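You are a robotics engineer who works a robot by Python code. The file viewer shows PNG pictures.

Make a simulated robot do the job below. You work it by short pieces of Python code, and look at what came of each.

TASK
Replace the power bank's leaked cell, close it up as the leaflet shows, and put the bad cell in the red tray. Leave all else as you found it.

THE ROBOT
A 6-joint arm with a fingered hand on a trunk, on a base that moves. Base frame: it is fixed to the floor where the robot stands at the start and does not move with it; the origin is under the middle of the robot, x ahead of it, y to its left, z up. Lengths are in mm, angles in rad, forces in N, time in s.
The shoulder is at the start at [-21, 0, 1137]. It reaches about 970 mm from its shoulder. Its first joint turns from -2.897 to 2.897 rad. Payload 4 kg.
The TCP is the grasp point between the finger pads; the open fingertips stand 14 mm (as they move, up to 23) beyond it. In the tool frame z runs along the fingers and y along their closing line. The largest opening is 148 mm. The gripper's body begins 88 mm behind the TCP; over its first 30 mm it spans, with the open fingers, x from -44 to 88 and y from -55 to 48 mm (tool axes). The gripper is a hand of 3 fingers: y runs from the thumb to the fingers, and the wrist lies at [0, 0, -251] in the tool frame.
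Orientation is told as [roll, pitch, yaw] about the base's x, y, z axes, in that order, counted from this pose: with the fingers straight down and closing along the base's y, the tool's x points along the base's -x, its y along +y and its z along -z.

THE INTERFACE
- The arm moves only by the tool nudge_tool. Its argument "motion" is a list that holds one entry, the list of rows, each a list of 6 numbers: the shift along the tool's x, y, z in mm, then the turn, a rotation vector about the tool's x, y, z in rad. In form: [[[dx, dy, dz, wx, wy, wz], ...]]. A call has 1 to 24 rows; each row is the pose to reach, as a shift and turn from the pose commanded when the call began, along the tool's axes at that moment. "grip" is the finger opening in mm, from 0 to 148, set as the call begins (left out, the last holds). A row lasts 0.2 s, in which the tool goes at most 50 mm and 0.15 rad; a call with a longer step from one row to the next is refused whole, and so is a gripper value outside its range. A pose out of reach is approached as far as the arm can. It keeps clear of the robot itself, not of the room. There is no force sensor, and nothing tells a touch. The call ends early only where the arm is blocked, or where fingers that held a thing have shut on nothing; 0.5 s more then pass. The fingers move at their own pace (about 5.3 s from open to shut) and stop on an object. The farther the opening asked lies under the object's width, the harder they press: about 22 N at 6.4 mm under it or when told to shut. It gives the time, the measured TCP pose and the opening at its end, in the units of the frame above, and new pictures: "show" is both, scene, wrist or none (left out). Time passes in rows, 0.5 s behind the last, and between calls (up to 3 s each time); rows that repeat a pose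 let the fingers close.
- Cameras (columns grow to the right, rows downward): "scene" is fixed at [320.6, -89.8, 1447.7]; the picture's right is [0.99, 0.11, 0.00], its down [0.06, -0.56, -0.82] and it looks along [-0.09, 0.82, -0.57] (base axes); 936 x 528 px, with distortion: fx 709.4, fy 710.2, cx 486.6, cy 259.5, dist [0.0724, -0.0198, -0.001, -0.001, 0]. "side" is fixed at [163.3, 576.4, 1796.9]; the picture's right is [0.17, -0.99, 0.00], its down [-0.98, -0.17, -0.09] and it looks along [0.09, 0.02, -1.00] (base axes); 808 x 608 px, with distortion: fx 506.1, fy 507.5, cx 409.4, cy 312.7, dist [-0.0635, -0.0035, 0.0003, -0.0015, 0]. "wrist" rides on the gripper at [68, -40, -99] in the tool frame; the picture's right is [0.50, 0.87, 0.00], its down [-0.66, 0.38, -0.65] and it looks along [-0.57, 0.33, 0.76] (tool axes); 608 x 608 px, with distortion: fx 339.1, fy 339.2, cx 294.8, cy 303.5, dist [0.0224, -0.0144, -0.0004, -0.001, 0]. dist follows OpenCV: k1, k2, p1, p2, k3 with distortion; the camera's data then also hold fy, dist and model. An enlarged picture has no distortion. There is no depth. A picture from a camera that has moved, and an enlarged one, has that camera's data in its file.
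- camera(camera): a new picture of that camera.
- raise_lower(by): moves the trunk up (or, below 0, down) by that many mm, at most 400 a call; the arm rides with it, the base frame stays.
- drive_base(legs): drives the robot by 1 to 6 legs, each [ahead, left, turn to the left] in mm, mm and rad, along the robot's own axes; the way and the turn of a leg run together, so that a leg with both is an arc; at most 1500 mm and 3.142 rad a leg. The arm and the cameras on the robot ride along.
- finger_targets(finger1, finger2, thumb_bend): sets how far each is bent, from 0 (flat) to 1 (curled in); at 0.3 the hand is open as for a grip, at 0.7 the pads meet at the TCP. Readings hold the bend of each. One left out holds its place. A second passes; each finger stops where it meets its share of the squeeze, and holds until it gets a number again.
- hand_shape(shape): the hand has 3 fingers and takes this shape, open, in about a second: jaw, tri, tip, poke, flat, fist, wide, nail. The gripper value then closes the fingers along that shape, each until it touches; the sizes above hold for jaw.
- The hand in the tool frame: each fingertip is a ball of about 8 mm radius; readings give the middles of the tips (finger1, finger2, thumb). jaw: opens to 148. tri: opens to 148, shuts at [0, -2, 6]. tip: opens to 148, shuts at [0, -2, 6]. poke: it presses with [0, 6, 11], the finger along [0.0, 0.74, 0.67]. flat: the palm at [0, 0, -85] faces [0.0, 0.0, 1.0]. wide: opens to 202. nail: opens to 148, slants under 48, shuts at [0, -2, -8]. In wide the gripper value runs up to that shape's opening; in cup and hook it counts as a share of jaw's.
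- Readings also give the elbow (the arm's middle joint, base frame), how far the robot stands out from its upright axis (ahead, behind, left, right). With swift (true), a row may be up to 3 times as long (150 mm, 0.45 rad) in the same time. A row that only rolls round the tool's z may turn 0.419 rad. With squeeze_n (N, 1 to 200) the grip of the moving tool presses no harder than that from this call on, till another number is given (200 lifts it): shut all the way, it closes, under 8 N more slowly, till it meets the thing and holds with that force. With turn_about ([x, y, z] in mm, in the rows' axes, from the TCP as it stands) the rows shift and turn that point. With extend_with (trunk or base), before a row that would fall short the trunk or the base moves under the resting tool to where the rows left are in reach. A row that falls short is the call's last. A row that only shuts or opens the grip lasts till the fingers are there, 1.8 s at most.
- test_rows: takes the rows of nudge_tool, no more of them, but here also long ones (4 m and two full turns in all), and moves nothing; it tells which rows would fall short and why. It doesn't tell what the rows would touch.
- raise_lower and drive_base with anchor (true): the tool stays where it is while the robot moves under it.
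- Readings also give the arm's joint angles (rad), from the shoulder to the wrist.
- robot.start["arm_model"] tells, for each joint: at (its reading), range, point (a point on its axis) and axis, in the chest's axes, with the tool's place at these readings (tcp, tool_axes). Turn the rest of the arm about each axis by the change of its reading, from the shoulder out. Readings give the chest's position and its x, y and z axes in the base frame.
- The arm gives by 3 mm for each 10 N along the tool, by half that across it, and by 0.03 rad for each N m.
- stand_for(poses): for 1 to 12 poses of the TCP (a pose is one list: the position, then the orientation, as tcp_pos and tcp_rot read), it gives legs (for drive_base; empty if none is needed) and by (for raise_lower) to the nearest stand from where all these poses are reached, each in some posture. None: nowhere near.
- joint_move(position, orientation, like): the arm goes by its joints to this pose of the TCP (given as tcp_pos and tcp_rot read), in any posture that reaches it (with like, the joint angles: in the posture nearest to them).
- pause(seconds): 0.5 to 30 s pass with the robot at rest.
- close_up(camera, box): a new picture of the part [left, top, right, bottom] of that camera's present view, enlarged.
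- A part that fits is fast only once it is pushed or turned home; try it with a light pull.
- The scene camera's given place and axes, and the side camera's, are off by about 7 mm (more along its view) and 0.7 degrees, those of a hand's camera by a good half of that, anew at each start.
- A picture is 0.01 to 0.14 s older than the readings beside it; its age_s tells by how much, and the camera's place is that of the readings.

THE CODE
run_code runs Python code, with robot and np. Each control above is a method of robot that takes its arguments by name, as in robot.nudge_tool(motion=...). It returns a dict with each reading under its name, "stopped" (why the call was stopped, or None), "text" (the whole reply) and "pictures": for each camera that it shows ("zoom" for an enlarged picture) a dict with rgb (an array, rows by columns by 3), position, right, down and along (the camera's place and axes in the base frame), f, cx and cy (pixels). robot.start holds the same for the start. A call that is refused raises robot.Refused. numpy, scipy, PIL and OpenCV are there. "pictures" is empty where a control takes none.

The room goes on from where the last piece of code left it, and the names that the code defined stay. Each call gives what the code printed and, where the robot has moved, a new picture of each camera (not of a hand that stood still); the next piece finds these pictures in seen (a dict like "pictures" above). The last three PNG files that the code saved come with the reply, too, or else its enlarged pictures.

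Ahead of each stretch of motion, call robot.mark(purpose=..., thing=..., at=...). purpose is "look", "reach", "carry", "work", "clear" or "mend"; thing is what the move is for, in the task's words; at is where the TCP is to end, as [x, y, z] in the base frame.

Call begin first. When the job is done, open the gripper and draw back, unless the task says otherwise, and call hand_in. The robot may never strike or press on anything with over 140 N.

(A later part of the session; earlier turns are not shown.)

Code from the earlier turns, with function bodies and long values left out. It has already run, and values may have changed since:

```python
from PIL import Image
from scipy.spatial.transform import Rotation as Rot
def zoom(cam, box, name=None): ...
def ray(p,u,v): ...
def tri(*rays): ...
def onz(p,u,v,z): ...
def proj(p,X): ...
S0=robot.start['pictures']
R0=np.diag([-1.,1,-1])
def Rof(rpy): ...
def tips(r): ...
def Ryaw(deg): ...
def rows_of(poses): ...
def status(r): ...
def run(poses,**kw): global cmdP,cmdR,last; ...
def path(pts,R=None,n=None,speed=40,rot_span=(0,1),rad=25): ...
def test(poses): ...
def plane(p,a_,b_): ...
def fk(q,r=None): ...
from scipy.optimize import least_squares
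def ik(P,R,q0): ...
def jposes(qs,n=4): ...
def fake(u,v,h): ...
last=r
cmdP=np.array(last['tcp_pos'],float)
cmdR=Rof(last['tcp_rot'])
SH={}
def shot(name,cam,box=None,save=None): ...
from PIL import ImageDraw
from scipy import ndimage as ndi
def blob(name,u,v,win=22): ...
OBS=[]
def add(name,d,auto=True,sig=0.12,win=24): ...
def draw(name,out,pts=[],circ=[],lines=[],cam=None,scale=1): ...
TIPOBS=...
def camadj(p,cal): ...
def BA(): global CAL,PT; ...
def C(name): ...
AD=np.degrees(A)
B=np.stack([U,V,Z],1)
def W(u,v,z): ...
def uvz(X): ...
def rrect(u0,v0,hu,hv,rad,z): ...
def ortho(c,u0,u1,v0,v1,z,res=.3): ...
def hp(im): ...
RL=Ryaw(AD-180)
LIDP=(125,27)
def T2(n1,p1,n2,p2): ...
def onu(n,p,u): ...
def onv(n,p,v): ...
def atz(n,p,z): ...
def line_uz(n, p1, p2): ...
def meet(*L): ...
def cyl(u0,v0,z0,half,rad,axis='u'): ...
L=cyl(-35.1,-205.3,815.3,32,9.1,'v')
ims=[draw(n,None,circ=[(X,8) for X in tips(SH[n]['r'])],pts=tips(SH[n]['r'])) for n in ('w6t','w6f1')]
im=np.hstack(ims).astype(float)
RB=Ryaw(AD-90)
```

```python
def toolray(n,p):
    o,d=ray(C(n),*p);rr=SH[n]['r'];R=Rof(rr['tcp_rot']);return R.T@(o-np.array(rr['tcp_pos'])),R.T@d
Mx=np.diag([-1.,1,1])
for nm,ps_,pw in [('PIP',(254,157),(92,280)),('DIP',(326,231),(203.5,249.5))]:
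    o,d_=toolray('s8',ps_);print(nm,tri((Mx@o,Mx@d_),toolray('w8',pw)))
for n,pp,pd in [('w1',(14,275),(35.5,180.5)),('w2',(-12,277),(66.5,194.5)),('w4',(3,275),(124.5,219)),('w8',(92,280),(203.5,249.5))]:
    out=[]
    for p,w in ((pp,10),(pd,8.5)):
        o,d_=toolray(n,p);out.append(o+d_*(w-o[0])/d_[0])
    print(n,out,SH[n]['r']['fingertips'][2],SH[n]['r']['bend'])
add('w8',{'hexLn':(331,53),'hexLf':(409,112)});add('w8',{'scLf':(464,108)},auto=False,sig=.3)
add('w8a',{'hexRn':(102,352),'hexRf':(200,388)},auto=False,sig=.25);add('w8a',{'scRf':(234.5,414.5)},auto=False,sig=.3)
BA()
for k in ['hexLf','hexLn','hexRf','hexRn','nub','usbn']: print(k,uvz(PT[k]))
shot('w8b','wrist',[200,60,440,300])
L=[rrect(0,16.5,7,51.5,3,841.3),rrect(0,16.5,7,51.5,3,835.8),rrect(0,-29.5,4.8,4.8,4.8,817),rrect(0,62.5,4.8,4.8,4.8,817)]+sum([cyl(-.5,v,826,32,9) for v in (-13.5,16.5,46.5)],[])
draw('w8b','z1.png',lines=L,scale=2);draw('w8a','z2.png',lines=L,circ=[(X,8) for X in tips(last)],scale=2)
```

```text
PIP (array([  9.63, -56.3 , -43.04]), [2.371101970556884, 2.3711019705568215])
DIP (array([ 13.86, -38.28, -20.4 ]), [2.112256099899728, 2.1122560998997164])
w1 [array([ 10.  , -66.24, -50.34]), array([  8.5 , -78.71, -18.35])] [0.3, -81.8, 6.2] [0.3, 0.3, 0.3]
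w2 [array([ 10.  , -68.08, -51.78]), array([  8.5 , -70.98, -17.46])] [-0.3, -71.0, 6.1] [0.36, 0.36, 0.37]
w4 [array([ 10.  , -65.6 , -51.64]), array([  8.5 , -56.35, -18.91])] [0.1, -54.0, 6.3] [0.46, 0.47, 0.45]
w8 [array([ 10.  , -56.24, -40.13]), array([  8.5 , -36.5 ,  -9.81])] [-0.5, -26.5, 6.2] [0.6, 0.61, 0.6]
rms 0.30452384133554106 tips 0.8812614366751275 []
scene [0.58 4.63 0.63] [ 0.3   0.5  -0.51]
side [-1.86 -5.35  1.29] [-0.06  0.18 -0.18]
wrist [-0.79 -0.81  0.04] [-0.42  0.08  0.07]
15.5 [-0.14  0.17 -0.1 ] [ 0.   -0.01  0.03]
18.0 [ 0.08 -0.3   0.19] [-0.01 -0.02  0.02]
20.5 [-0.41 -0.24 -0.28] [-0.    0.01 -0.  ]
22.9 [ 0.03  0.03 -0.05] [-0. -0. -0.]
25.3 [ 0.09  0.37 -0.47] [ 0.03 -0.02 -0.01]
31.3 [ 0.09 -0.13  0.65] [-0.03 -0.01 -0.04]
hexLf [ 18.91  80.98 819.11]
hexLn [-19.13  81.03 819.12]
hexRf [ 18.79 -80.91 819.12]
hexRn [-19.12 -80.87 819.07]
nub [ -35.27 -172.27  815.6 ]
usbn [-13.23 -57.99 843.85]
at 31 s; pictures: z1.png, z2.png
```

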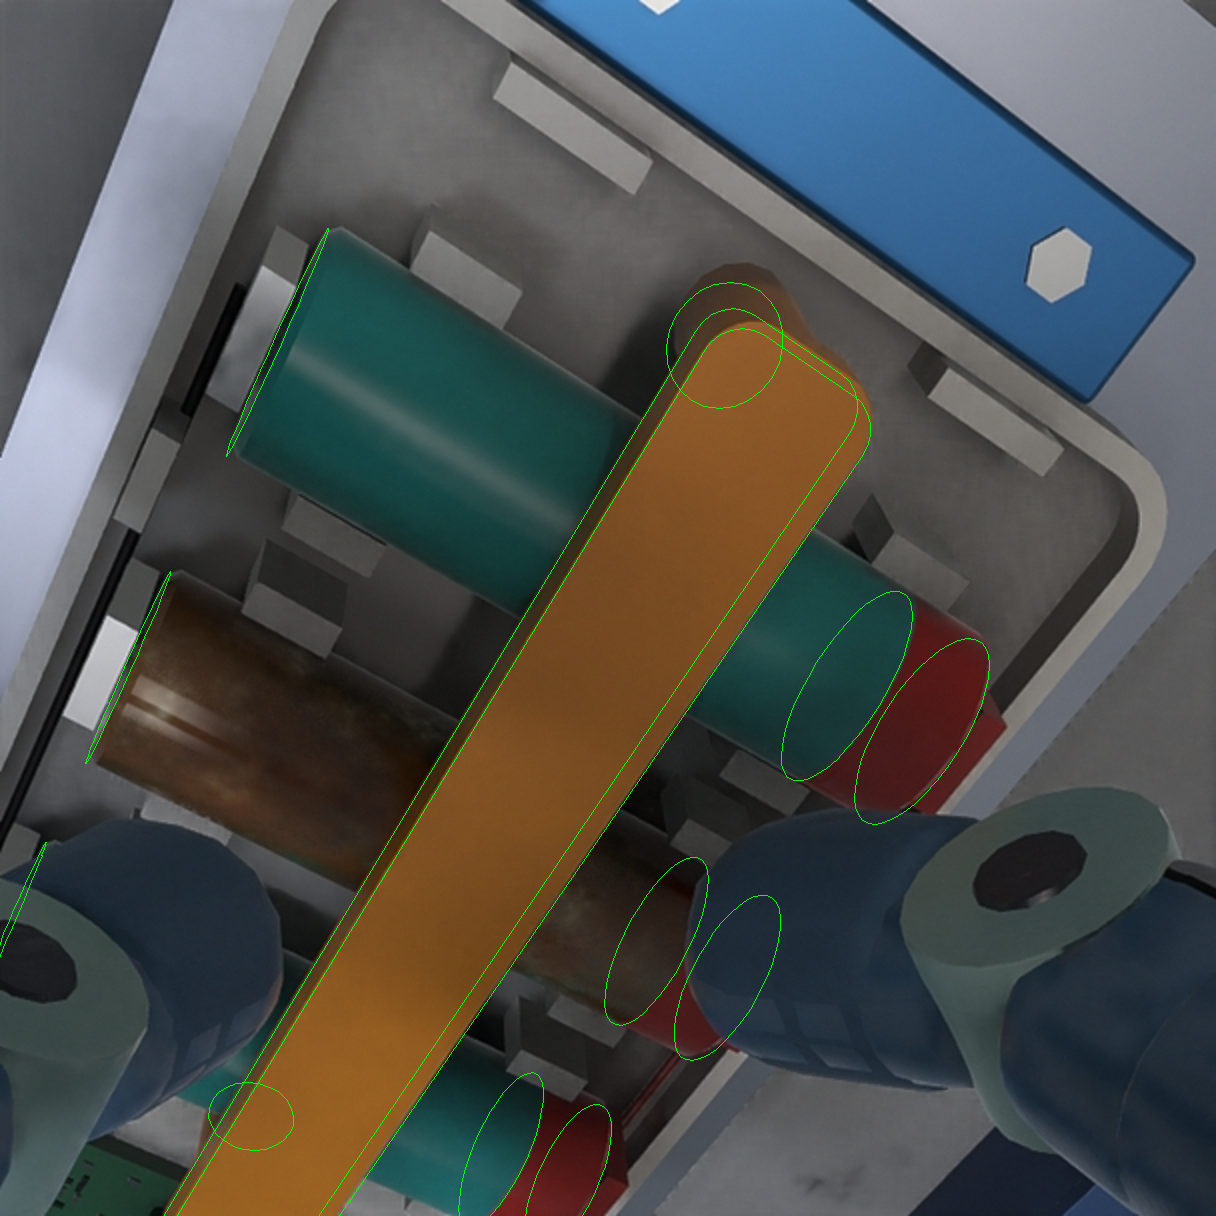

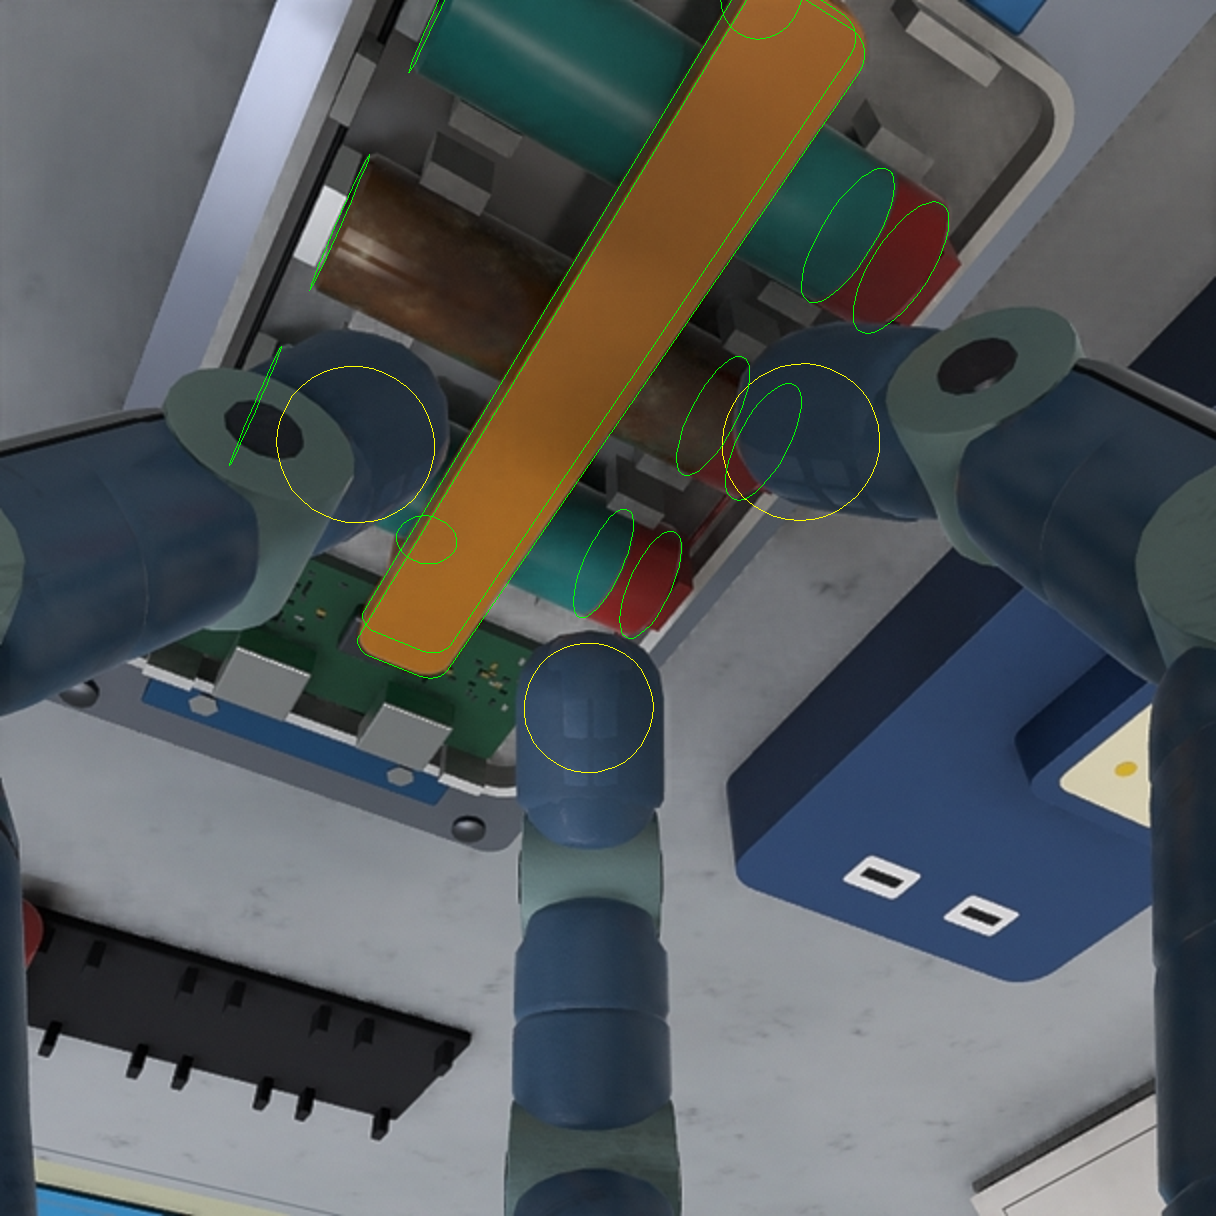

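```python
r=robot.camera(camera='wrist');print(r['text'],r.keys())
for n in ('w8','w8a','w8b'): print(n,SH[n]['position'],SH[n]['along'])
print(r['pictures']['wrist']['position'],np.array(last['tcp_pos'])+Rof(last['tcp_rot'])@[68,-40,-99])
for n in ('w1','w2','w4','w5','w6a','w8'):
    rr=SH[n]['r'];R=Rof(rr['tcp_rot']);print(n,R.T@(SH[n]['position']-rr['tcp_pos']),(R.T@SH[n]['along'])*100,(R.T@SH[n]['right'])*100)
shot('s8z',"scene",[485,268,641,356]);shot('w8c','wrist',[20,170,280,430])
draw('s8z','z1.png',circ=[(X,8) for X in tips(last)],pts=tips(last),scale=2)
draw('w8c','z2.png',circ=[(X,8) for X in tips(last)],pts=tips(last),scale=2)
```

```text
taken dict_keys(['stopped', 'text', 'taken', 'pictures'])
w8 [268.7 679.  971.7] [ 0.53 -0.38 -0.76]
w8a [268.7 679.  971.7] [ 0.53 -0.38 -0.76]
w8b [268.7 679.  971.7] [ 0.53 -0.38 -0.76]
[268.7 679.  971.7] [270.13 675.13 970.46]
w1 [  68.01  -39.99 -101.14] [-56.57  32.83  75.65] [50.06 86.57 -0.12]
w2 [  68.42  -39.52 -100.01] [-56.59  32.85  75.63] [50.19 86.5  -0.02]
w4 [  67.95  -38.42 -101.08] [-56.74  32.6   75.62] [49.95 86.62  0.12]
w5 [  68.45  -39.51 -100.59] [-56.71  32.53  75.66] [49.93 86.65  0.16]
w6a [  66.99  -38.97 -100.78] [-56.75  32.59  75.59] [50.06 86.57  0.25]
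w8 [  72.12  -39.66 -100.24] [-56.87  32.46  75.57] [49.85 86.68  0.27]
at 31 s; pictures: z1.png, z2.png
```

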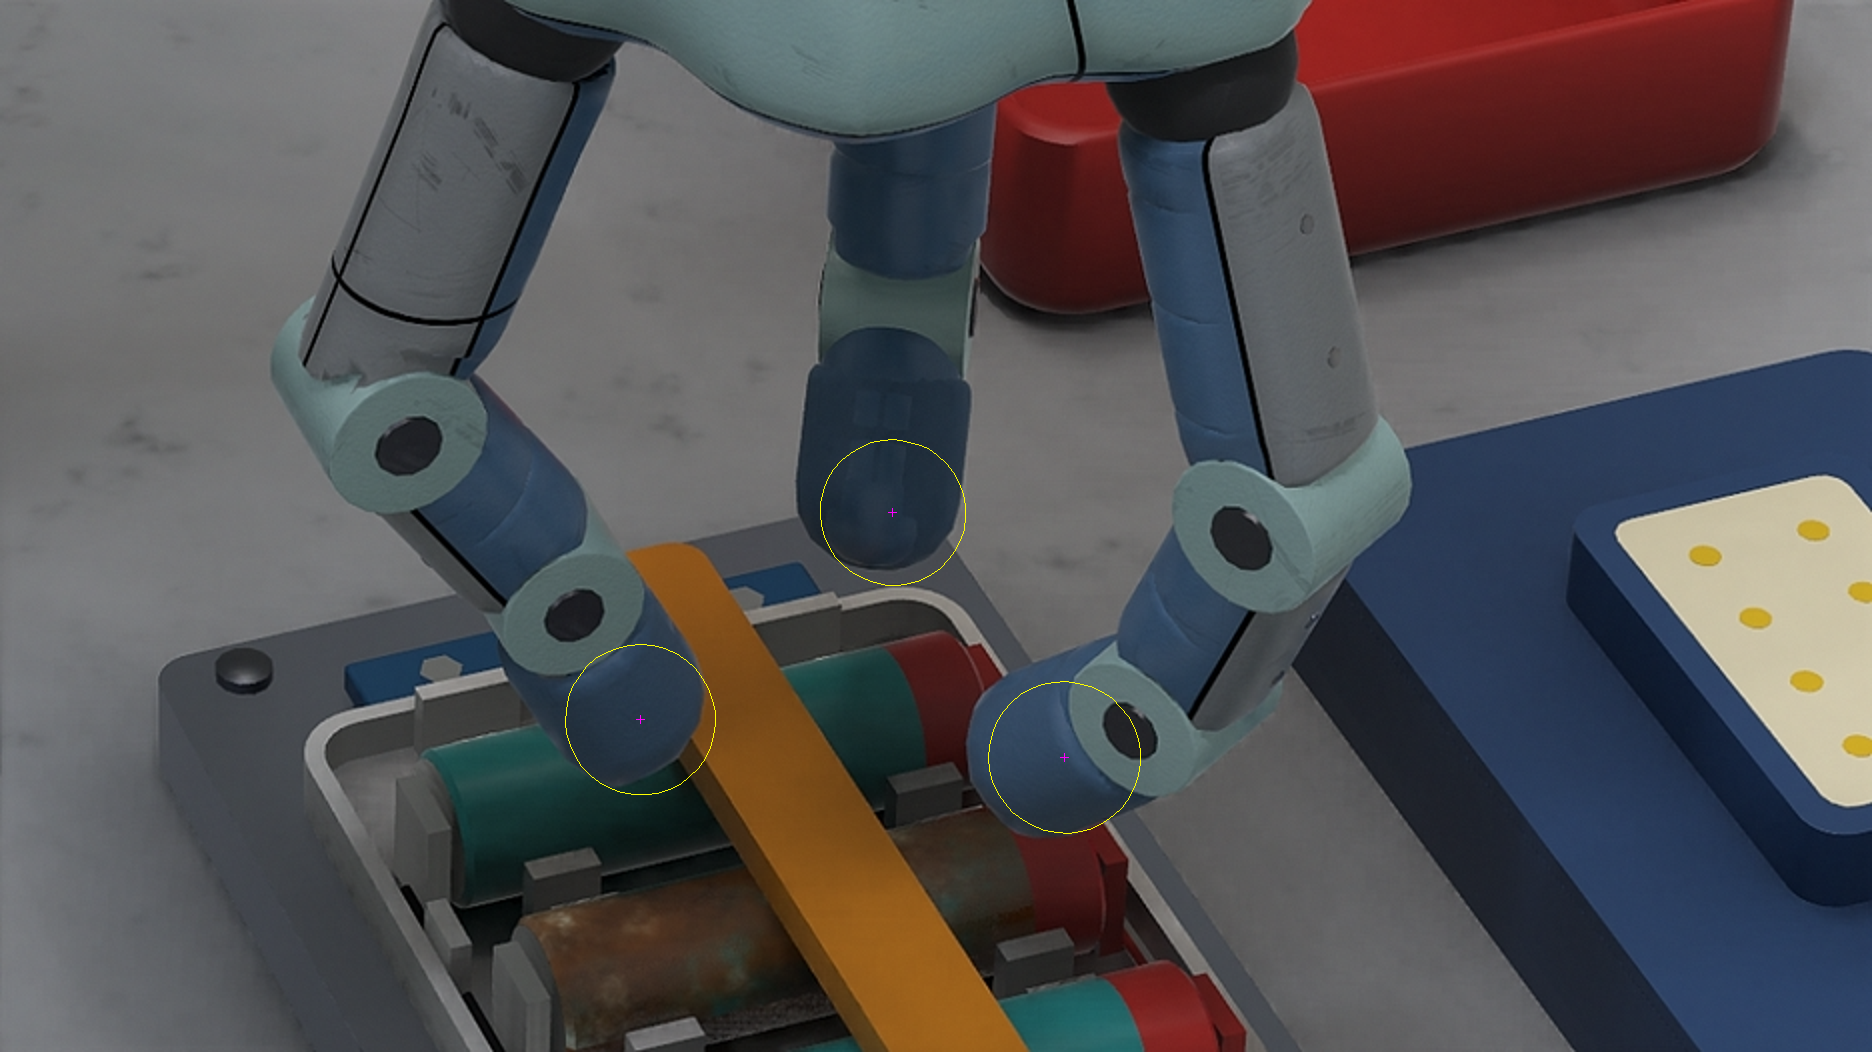

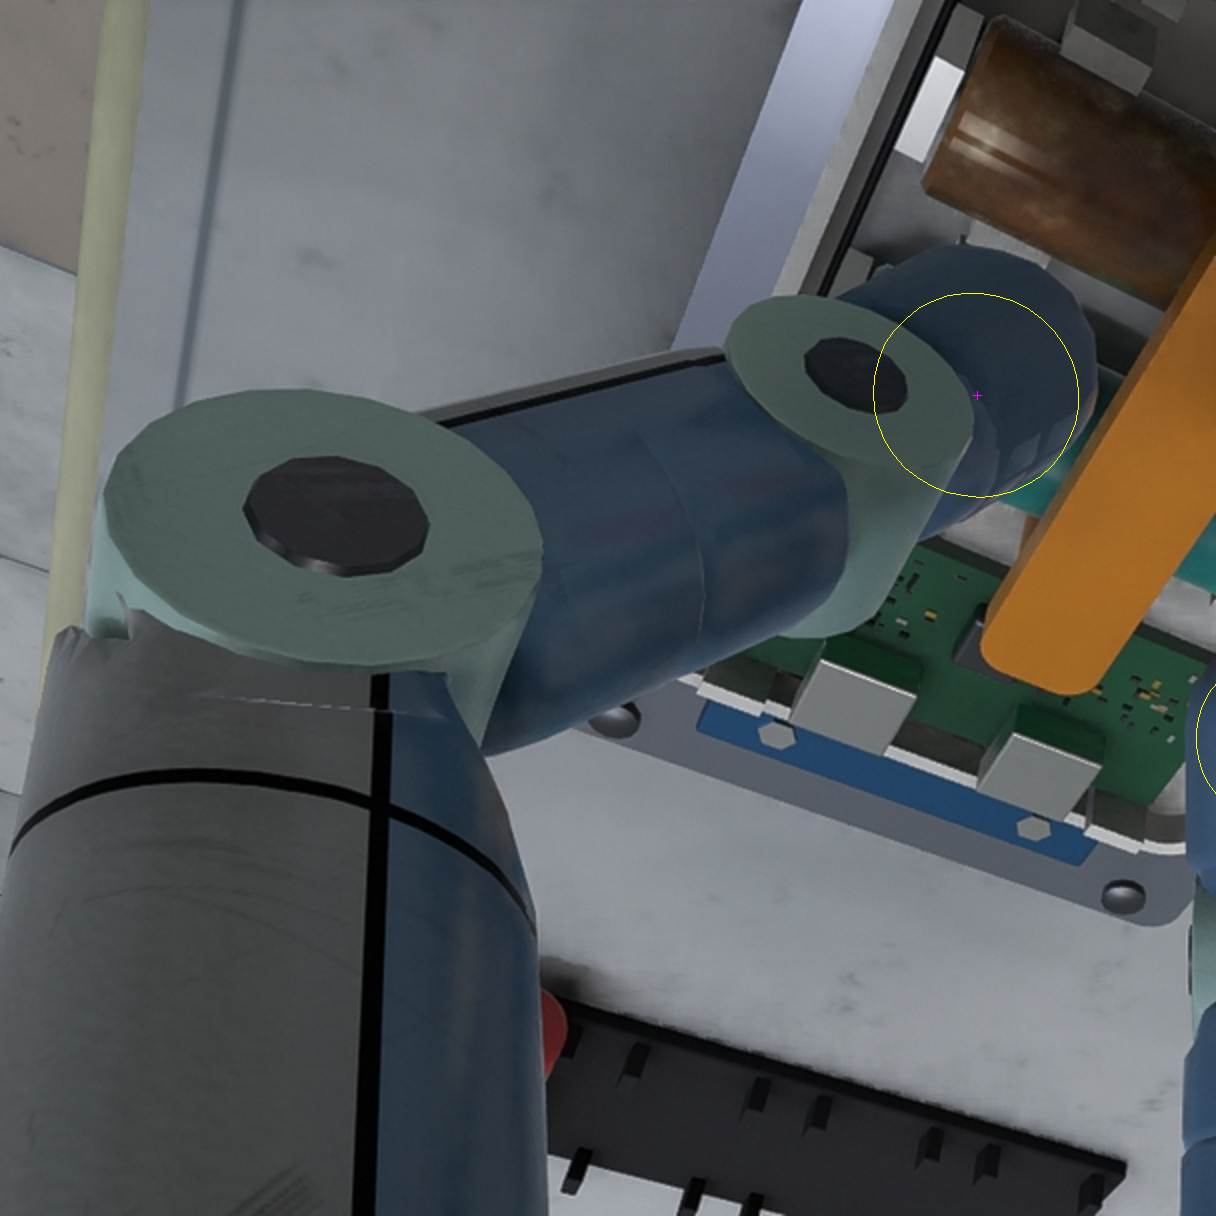

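```python
MT=np.array([68.4,-39.5,-99.3])
_al=np.array([-.6543*np.cos(np.pi/6),.6543*.5,.7562]);_al/=np.linalg.norm(_al);_ri=np.array([.5,np.cos(np.pi/6),0]);MR=np.stack([_ri,np.cross(_al,_ri),_al],1)
def pose_from_cam(p):
    Rc=Rot.from_matrix(np.stack([p['right'],p['down'],p['along']],1)).as_matrix();R=Rc@MR.T
    return np.array(p['position'])-R@MT,R
def fixr(rr,p):
    P,R=pose_from_cam(p);rr=dict(rr);rr.setdefault('raw',rr['tcp_pos']);rr['tcp_pos']=P;rr['tcp_rot']=Rot.from_matrix(R@R0).as_euler('xyz');return rr
wk={p['key']:p for p in SH.values() if p['cam']=='wrist'};wk[0.0]=S0['wrist']
for n,p in SH.items():
    if p['key'] in wk: p['r']=fixr(p['r'],wk[p['key']])
for n in ('w1','w2','w3','w4','w5','w6a','w7','w8'): print(n,uvz(SH[n]['r']['tcp_pos']),uvz(SH[n]['r']['raw']),np.degrees(SH[n]['r']['tcp_rot']))
def rest():
    global last
    last=fixr(last,robot.camera(camera='wrist')['pictures']['wrist'])
    print('rest',uvz(last['tcp_pos']),'err',(last['tcp_pos']-cmdP)@B,'roterr',np.degrees(Rot.from_matrix(Rof(last['tcp_rot'])@cmdR.T).as_rotvec()@B))
rest()
TIPOBS+=[('s8z',2,(312,353),.9),('s8z',0,(441,246),.9),('s8z',1,(523,379),.9)]
BA()
for k in ['hexLf','hexLn','hexRf','hexRn','nub','usbn']: print(k,uvz(PT[k]))
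for nm,ps_,pw in [('PIP',(204,223),(168,257)),('DIP',(287,307.5),(428,187))]:
    o,d_=toolray('s8z',ps_);print(nm,tri((Mx@o,Mx@d_),toolray('w8c',pw)))
```

```text
w1 [ 60.63   0.23 925.21] [ 61.06   0.34 923.4 ] [  0.11   0.06 -87.74]
w2 [  9.06  28.56 873.2 ] [  8.93  28.7  872.5 ] [   0.07   -0.05 -155.09]
w3 [  0.04  24.63 841.69] [  0.63  25.46 839.9 ] [   0.07   -0.11 -155.5 ]
w4 [  0.05  24.44 841.49] [  0.59  25.37 839.7 ] [   0.11   -0.09 -155.47]
w5 [ -0.33  24.83 883.23] [ -0.32  24.57 882.  ] [   0.07   -0.07 -155.5 ]
w6a [123.95  26.37 821.81] [125.48  26.73 820.3 ] [   0.06   -0.14 -155.41]
w7 [125.65  28.7  871.61] [125.96  28.27 873.  ] [   0.08   -0.04 -155.41]
w8 [  2.8   17.68 872.4 ] [  3.3   14.23 871.4 ] [ -0.     0.   -65.24]
rest [  2.8   17.68 872.4 ] err [-0.2   1.18  0.4 ] roterr [0.   0.   0.17]
rms 0.3279982593999378 tips 0.9991454706789642 []
scene [0.93 3.91 2.21] [ 0.3   0.42 -0.43]
side [-1.99 -5.57  2.88] [-0.06  0.16 -0.07]
wrist [-0.64 -0.9  -1.09] [-0.43  0.08 -0.02]
15.5 [-0.06  0.14 -0.08] [ 0.   -0.01  0.04]
18.0 [-0.   -0.28  0.23] [-0.01 -0.02  0.02]
20.5 [-0.48 -0.24 -0.26] [-0.  0. -0.]
22.9 [-0.03  0.03 -0.03] [-0.  0.  0.]
25.3 [ 0.01  0.46 -0.51] [ 0.04 -0.02 -0.02]
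31.3 [ 0.25 -0.26  0.56] [-0.03 -0.02 -0.04]
hexLf [ 18.91  81.03 820.18]
hexLn [-19.13  81.01 820.19]
hexRf [ 19.11 -80.94 820.19]
hexRn [-18.83 -80.98 820.13]
nub [ -34.85 -172.46  816.69]
usbn [-13.01 -58.07 844.96]
PIP (array([  8.36, -55.24, -42.1 ]), [0.4823392043796487, 0.4823392043796727])
DIP (array([  7.04, -35.61, -13.31]), [0.3681824631089898, 0.3681824631089506])
at 31 s; pictures: none, as the robot has not moved
```

```python
def bend(r): return 0.3+(82-r)/185
def fing(r1,r2,rt):
    global last
    last=robot.finger_targets(finger1=float(bend(r1)),finger2=float(bend(r2)),thumb_bend=float(bend(rt)));status(last);rest();print(' tips uvz',uvz(tips(last)).round(1).tolist())
robot.mark(purpose='reach',thing='hold-down bar',at=W(-2.5,1.3,845.3).tolist())
fing(39.3,39.3,21)
```

```text
t 32.2 uvz [  3.43  14.28 871.5 ] cmd [  3.   16.5 872. ] rot [  0.11   0.   -65.37] grip 37.8 fingers bend [0.53, 0.53, 0.63] stopped None
  tips [[34.1, 18.4, 6.2], [-34.0, 19.5, 6.3], [-0.4, -20.8, 5.7]] q [-2.599, 0.833, 0.0, 1.833, -0.115, 0.583, -0.01] chest [-119.0, 496.4, 1140.0]
rest [  3.01  17.65 872.39] err [0.01 1.15 0.39] roterr [0.   0.01 0.06]
 tips uvz [[21.4, 51.8, 866.2], [22.5, -16.3, 866.1], [-17.8, 17.2, 866.7]]
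at 32 s; pictures: scene, wrist, side
```

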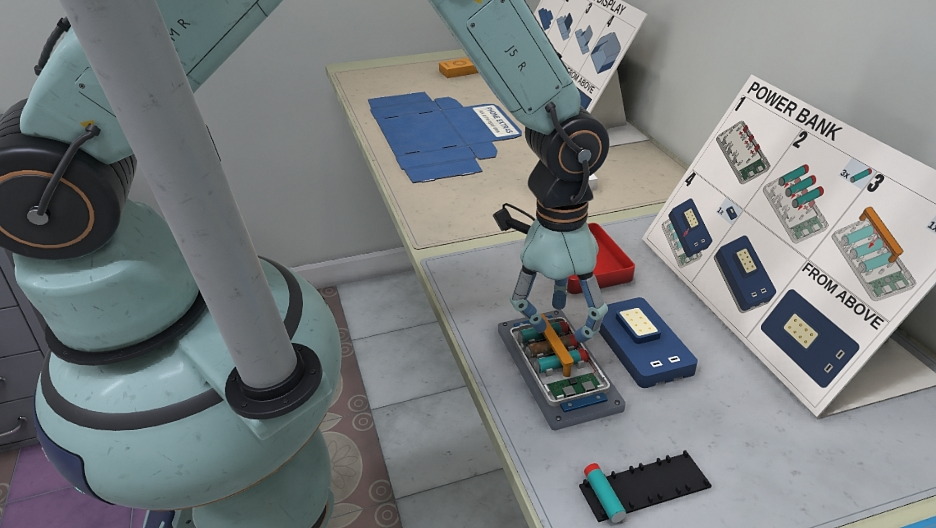

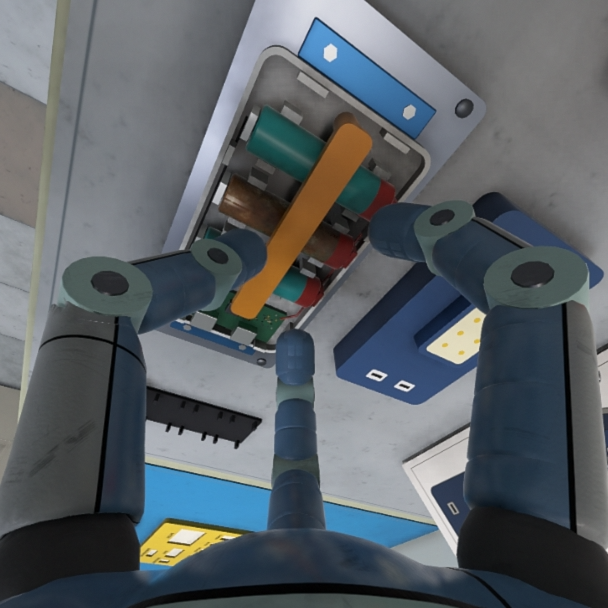

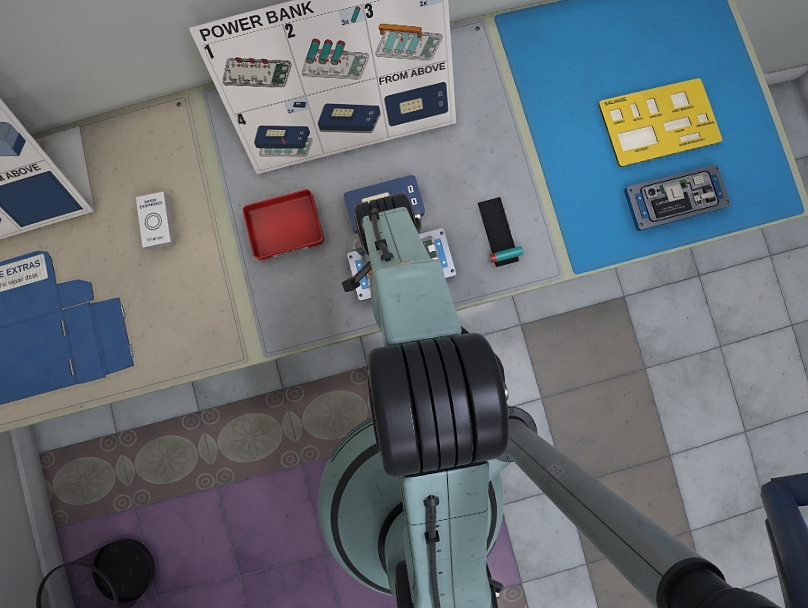

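```python
import inspect
def pnp(obs):
    # obs: list of (shot, world point, pixel); returns corrected TCP pose
    key=SH[obs[0][0]]['key']
    def f(y):
        cal=dict(CAL);cal[key]=y
        return np.r_[np.concatenate([(proj(c:=camadj(SH[n],cal),X)-uv)*((X-c['position'])@c['along'])/c['f']/s for n,X,uv,s in obs]),y[:3]/3,y[3:]/.003]
    y=least_squares(f,np.zeros(6),x_scale='jac').x;return y
CMD={18.0:np.array([576*np.cos(np.radians(24.9))-445*np.sin(np.radians(24.9)),576*np.sin(np.radians(24.9))+445*np.cos(np.radians(24.9)),872]),20.5:W(0,25.4,840.5),22.9:W(0,25.4,880.5),25.3:W(125,27,819.7),31.3:W(3,16.5,872)}
for key in CMD:
    ob=[(n,PT[k],uv,s) for n,k,uv,s in OBS if SH[n]['cam']=='wrist' and SH[n]['key']==key]
    y=pnp(ob);rr=SH[ob[0][0]]['r'];P=rr['tcp_pos']+y[:3]
    print(key,'vision-cmd',(P-CMD[key])@B,'vision-cam',y[:3]@B,'vision-raw',(P-rr['raw'])@B,'vision-fk',(P-fk(rr['joint angles'],rr)[0])@B,np.degrees(y[3:]))
```

```text
18.0 vision-cmd [-0.88 -0.13  1.45] vision-cam [-0.13 -0.23  0.24] vision-raw [ 0.   -0.37  0.95] vision-fk [-1.16  0.12  1.3 ] [-0.02 -0.05  0.03]
20.5 vision-cmd [-0.52 -1.    0.68] vision-cam [-0.58 -0.04 -0.3 ] vision-raw [-1.11 -0.97  1.48] vision-fk [-0.14  0.47  1.87] [-0.02  0.01  0.01]
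22.9 vision-cmd [-0.57 -0.45  1.93] vision-cam [-0.23  0.13 -0.8 ] vision-raw [-0.24  0.38  0.43] vision-fk [-0.7  -0.    1.33] [-0.  0.  0.]
25.3 vision-cmd [-0.25  0.31  1.69] vision-cam [ 0.81  0.95 -0.42] vision-raw [-0.72  0.58  1.09] vision-fk [-0.76 -0.31  2.06] [ 0.   -0.02 -0.02]
31.3 vision-cmd [-0.11  0.89  1.18] vision-cam [ 0.09 -0.28  0.78] vision-raw [-0.41  3.16  1.78] vision-fk [0.   0.36 2.42] [-0.07 -0.02 -0.07]
at 32 s; pictures: none, as the robot has not moved
```

```python
def locate(use=('hexLf','hexLn','hexRf','hexRn'),show=None):
    global last
    rest();key=last['clock'];CAL.pop(key,None)
    shot('_l','wrist');c=C('_l');obs=[];ims=[]
    for k in use:
        x,y=proj(c,PT[k])
        if not(12<x<596 and 12<y<596): continue
        x0,y0=int(np.clip(x-75,0,458)),int(np.clip(y-75,0,458));n='_l'+k
        shot(n,'wrist',[x0,y0,x0+150,y0+150]);cc=C(n);uv0=proj(cc,PT[k]);sc=cc['f']/((PT[k]-cc['position'])@cc['along'])
        im=ndi.gaussian_filter(SH[n]['rgb'].astype(float),(1,1,0));sat=(im[...,2]-im[...,0])/(im[...,2]+5)
        lab,_=ndi.label(sat<.33);l=lab[int(np.clip(uv0[1],0,607)),int(np.clip(uv0[0],0,607))]
        m=lab==l;area=m.sum()/sc**2
        if l==0 or not(5<area<45): print('skip',k,round(area,1));continue
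        cy,cx=ndi.center_of_mass(m);obs.append((n,PT[k],np.array([cx,cy]),.12))
        d_=Image.fromarray(SH[n]['rgb']);ImageDraw.Draw(d_).ellipse([cx-2,cy-2,cx+2,cy+2],fill='red');ims.append(np.array(d_.crop((int(cx)-80,int(cy)-80,int(cx)+80,int(cy)+80))))
    if show and ims: Image.fromarray(np.hstack(ims)).save(show)
    P0=np.array(last['tcp_pos']);prior=0.5*(cmdP+B@[-.5,0,1.4]-P0)
    def f(y):
        cal=dict(CAL);cal[key]=y
        return np.r_[np.ravel([(proj(c:=camadj(SH[n],cal),X)-uv)*((X-c['position'])@c['along'])/c['f']/s for n,X,uv,s in obs]),(y[:3]-prior)/.6,y[3:]/.001]
    s=least_squares(f,np.zeros(6),x_scale='jac');CAL[key]=s.x
    global TP,TR
    TP=P0+s.x[:3];TR=Rot.from_rotvec(s.x[3:]).as_matrix()@Rof(last['tcp_rot'])
    print('true',uvz(TP),'true-cmd',(TP-cmdP)@B,'n',len(obs),'res',np.abs(s.fun).max().round(1),'tips',uvz(TP+np.array(last['fingertips'])@TR.T).round(1).tolist())
def ttips(): return TP+np.array(last['fingertips'])@TR.T
r=run(path([W(0.5,1.5,860),W(0,1.5,850),W(-1.5,1.5,844.7)],RB,speed=8,rad=8))
locate(show='z3.png')
shot('w9','wrist',[150,110,450,410]);shot('s9',"scene",[485,295,641,383])
draw('w9','z1.png',circ=[(X,8) for X in ttips()]);draw('s9','z2.png',circ=[(X,8) for X in ttips()])
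```

```text
t 33.7 uvz [ -1.22   1.23 844.3 ] cmd [ -1.5   1.5 844.7] rot [  0.11   0.   -65.37] grip 37.8 fingers bend [0.53, 0.53, 0.63] stopped None
  tips [[34.6, 20.4, 5.6], [-34.0, 19.5, 6.3], [-0.4, -20.8, 5.7]] q [-2.562, 0.883, 0.0, 1.838, -0.133, 0.527, -0.028] chest [-119.0, 496.3, 1140.0]
rest [ -2.56   1.82 843.87] err [-1.06  0.32 -0.83] roterr [ 0.04  0.11 -0.03]
skip hexRf 1776.1
skip hexRn 1413.3
true [ -1.5    1.99 845.39] true-cmd [-0.    0.49  0.69] n 2 res 1.0 tips [[18.9, 36.6, 839.8], [18.0, -32.0, 839.0], [-22.3, 1.6, 839.7]]
at 34 s; pictures: scene, wrist, side, z3.png, z1.png, z2.png
```

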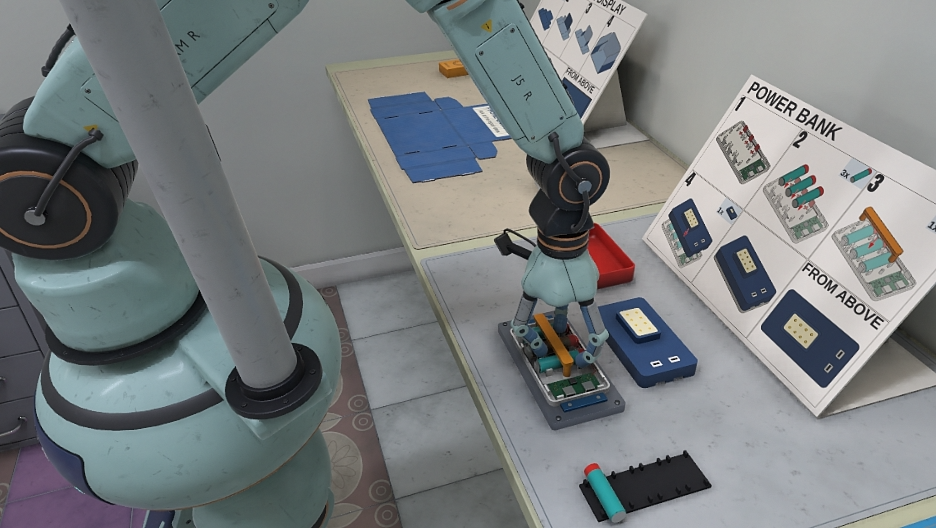

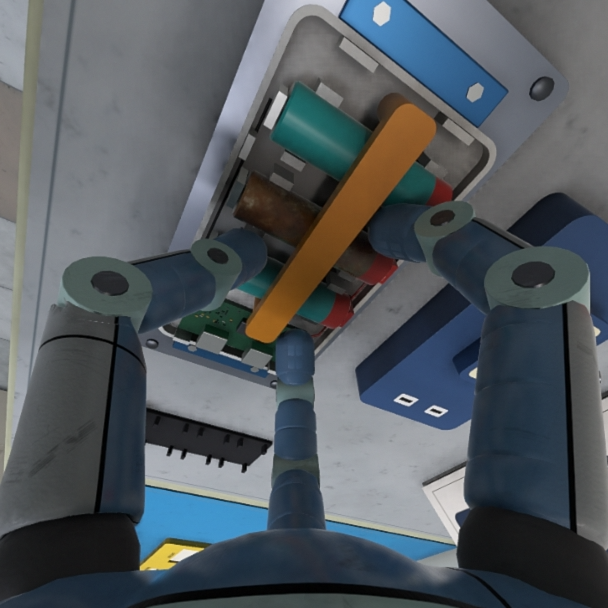

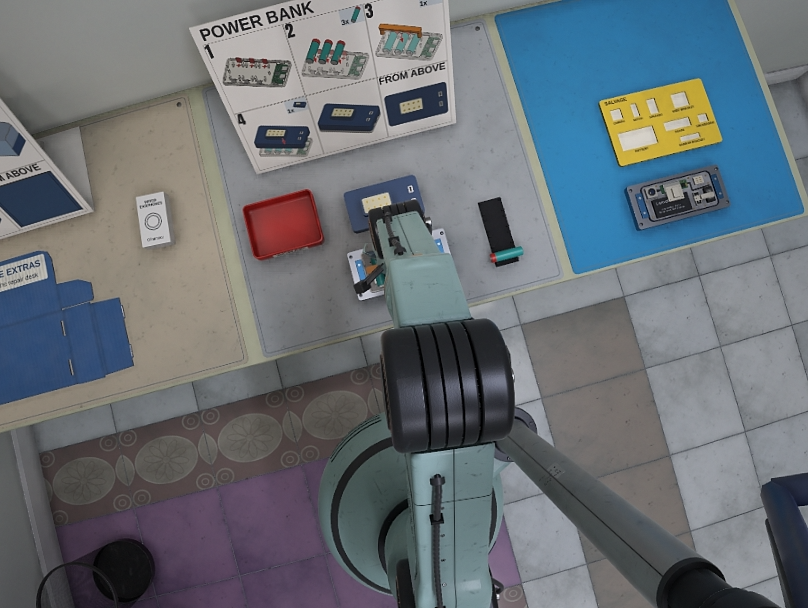

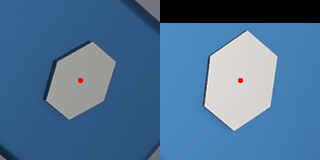

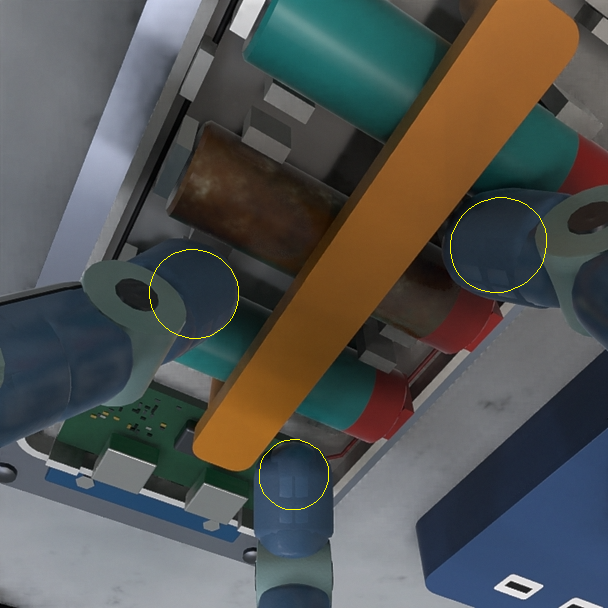

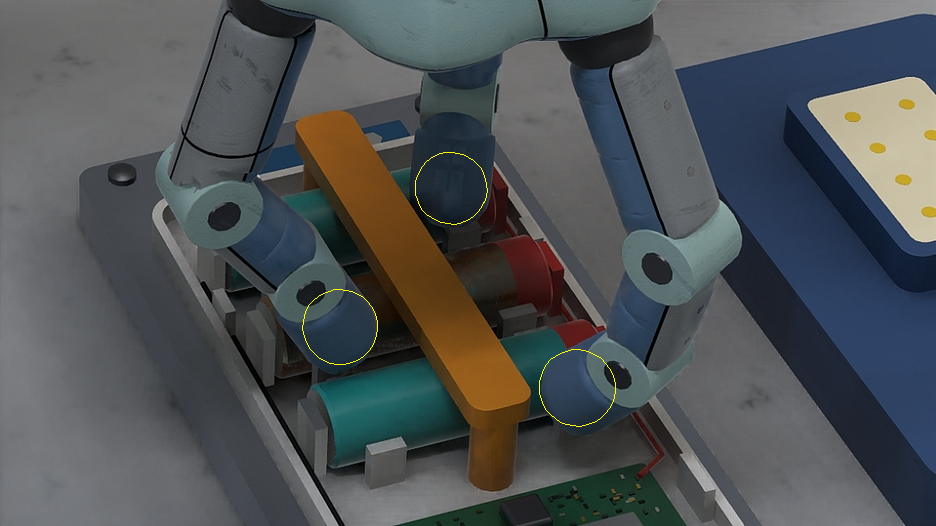

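```python
fing(28,28,6)
locate(('hexLf','hexLn'))
BARBOX=[170,60,470,360]
shot('w10','wrist',BARBOX);shot('s10',"scene",[485,295,641,383]);BAR_TP,BAR_TR=TP.copy(),TR.copy()
draw('w10','z1.png',circ=[(X,8) for X in ttips()]);draw('s10','z2.png',circ=[(X,8) for X in ttips()])
```

```text
t 35.0 uvz [ -3.65   0.47 843.6 ] cmd [ -1.5   1.5 844.7] rot [  0.    -0.17 -65.37] grip 21.7 fingers bend [0.56, 0.57, 0.71] stopped None
  tips [[26.5, 19.1, 7.9], [-25.0, 17.6, 8.5], [0.0, -5.4, 5.9]] q [-2.562, 0.881, 0.0, 1.84, -0.134, 0.527, -0.026] chest [-120.0, 496.0, 1140.0]
rest [ -3.96   1.38 846.24] err [-2.46 -0.12  1.54] roterr [-0.12  0.15  0.15]
 tips uvz [[15.0, 27.9, 838.2], [13.7, -23.6, 837.7], [-9.4, 1.4, 840.4]]
rest [ -3.9    1.48 846.14] err [-2.4  -0.02  1.44] roterr [-0.13  0.16  0.17]
true [ -3.39   1.68 846.02] true-cmd [-1.89  0.18  1.32] n 2 res 0.8 tips [[15.6, 28.2, 838.0], [14.3, -23.3, 837.5], [-8.8, 1.6, 840.1]]
at 35 s; pictures: scene, wrist, side, z1.png, z2.png
```

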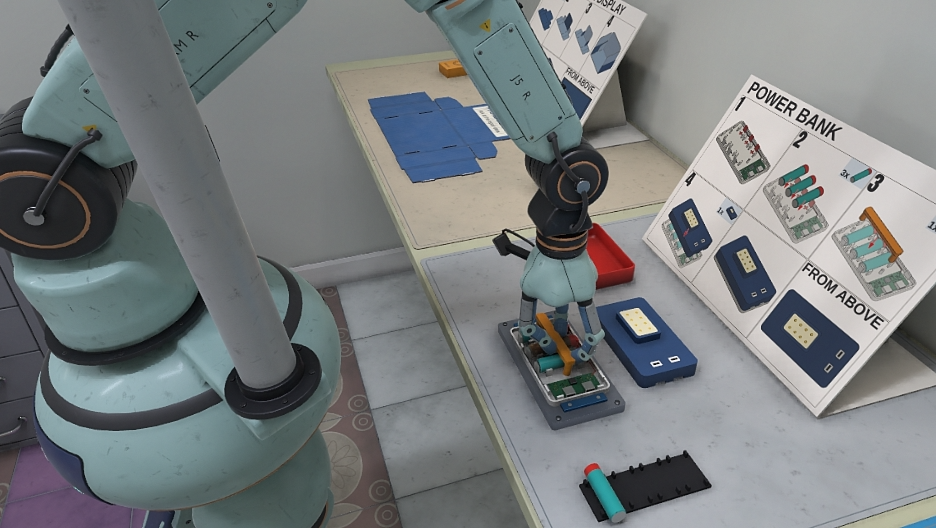

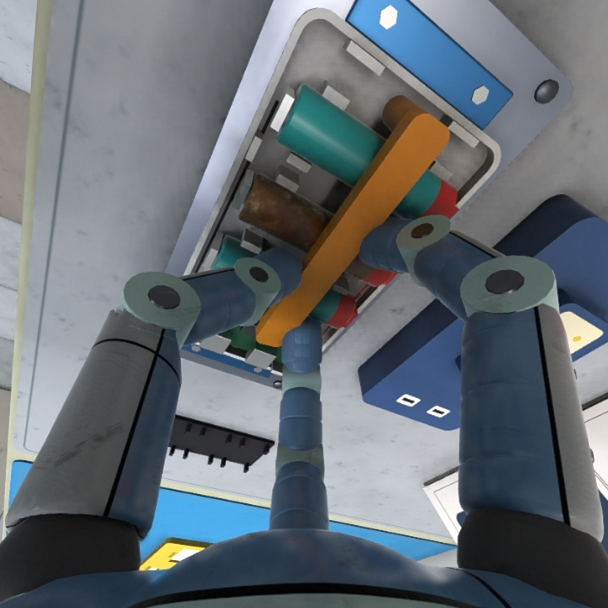

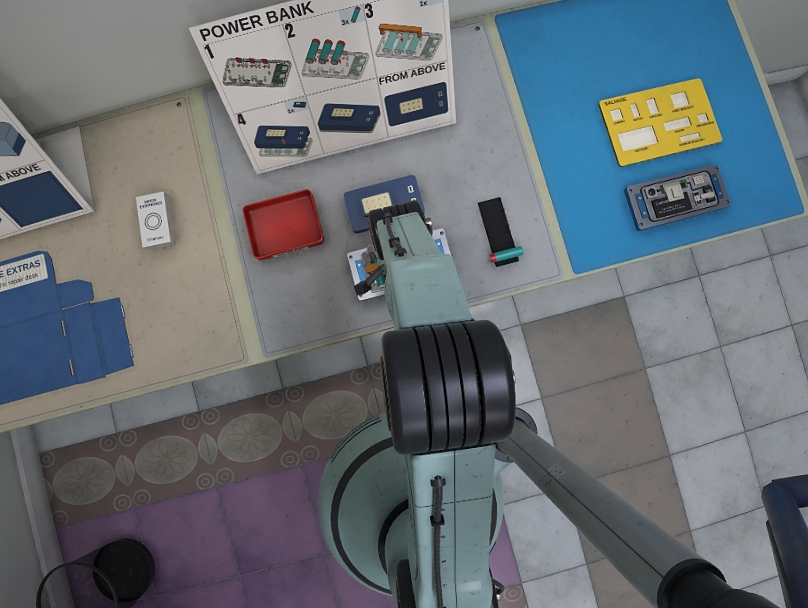

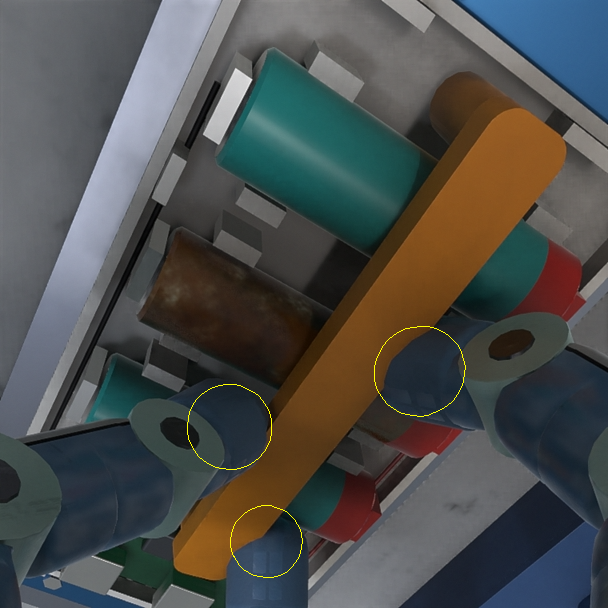

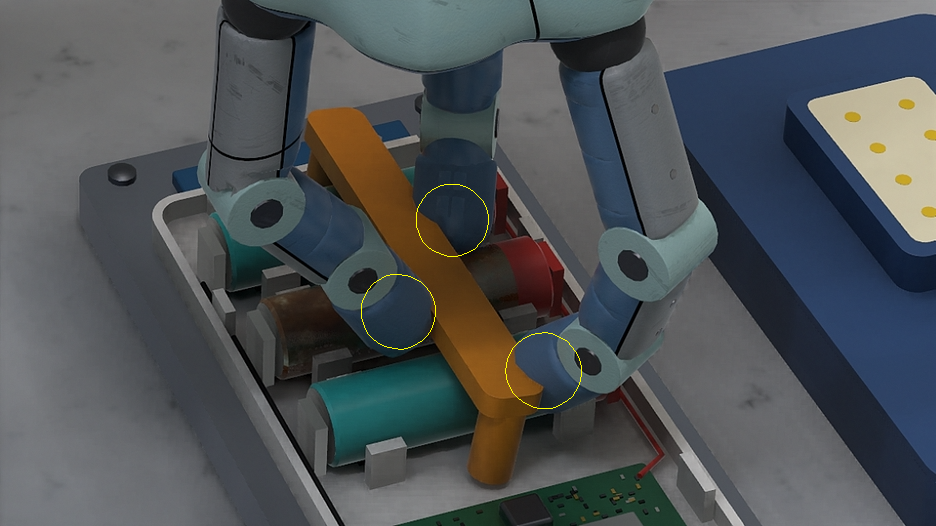

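```python
robot.mark(purpose='work',thing='hold-down bar',at=W(-6.2,1.5,875).tolist())
r=run([(W(-4,1.5,844.7),RB),(W(-6.2,1.5,844.9),RB)])
locate(('hexLf','hexLn'))
shot('w11','wrist',BARBOX);shot('s11',"scene",[485,295,641,383]);BAR_TP,BAR_TR=TP.copy(),TR.copy()
LB=[rrect(0,16.7,7,51.7,3.5,842.3),rrect(0,16.7,7,51.7,3.5,836.8),rrect(0,-29.5,4.8,4.8,4.8,818),rrect(0,63,4.8,4.8,4.8,818)]
draw('w11','z1.png',lines=LB);draw('s11','z2.png',lines=LB)
```

```text
t 35.9 uvz [ -5.53   1.88 846.9 ] cmd [ -6.2   1.5 844.9] rot [  0.29  -0.06 -65.2 ] grip 21.9 fingers bend [0.56, 0.57, 0.72] stopped None
  tips [[27.1, 19.9, 8.0], [-24.7, 19.0, 5.7], [0.1, -5.1, 4.6]] q [-2.562, 0.873, 0.0, 1.857, -0.138, 0.515, -0.026] chest [-118.7, 496.5, 1140.7]
rest [ -5.61   1.06 845.61] err [ 0.59 -0.44  0.71] roterr [-0.03 -0.1   0.15]
true [ -5.4    1.75 846.34] true-cmd [0.8  0.25 1.44] n 2 res 1.2 tips [[14.4, 28.9, 838.4], [13.7, -22.9, 840.7], [-10.5, 1.8, 841.7]]
at 36 s; pictures: scene, wrist, side, z1.png, z2.png
```

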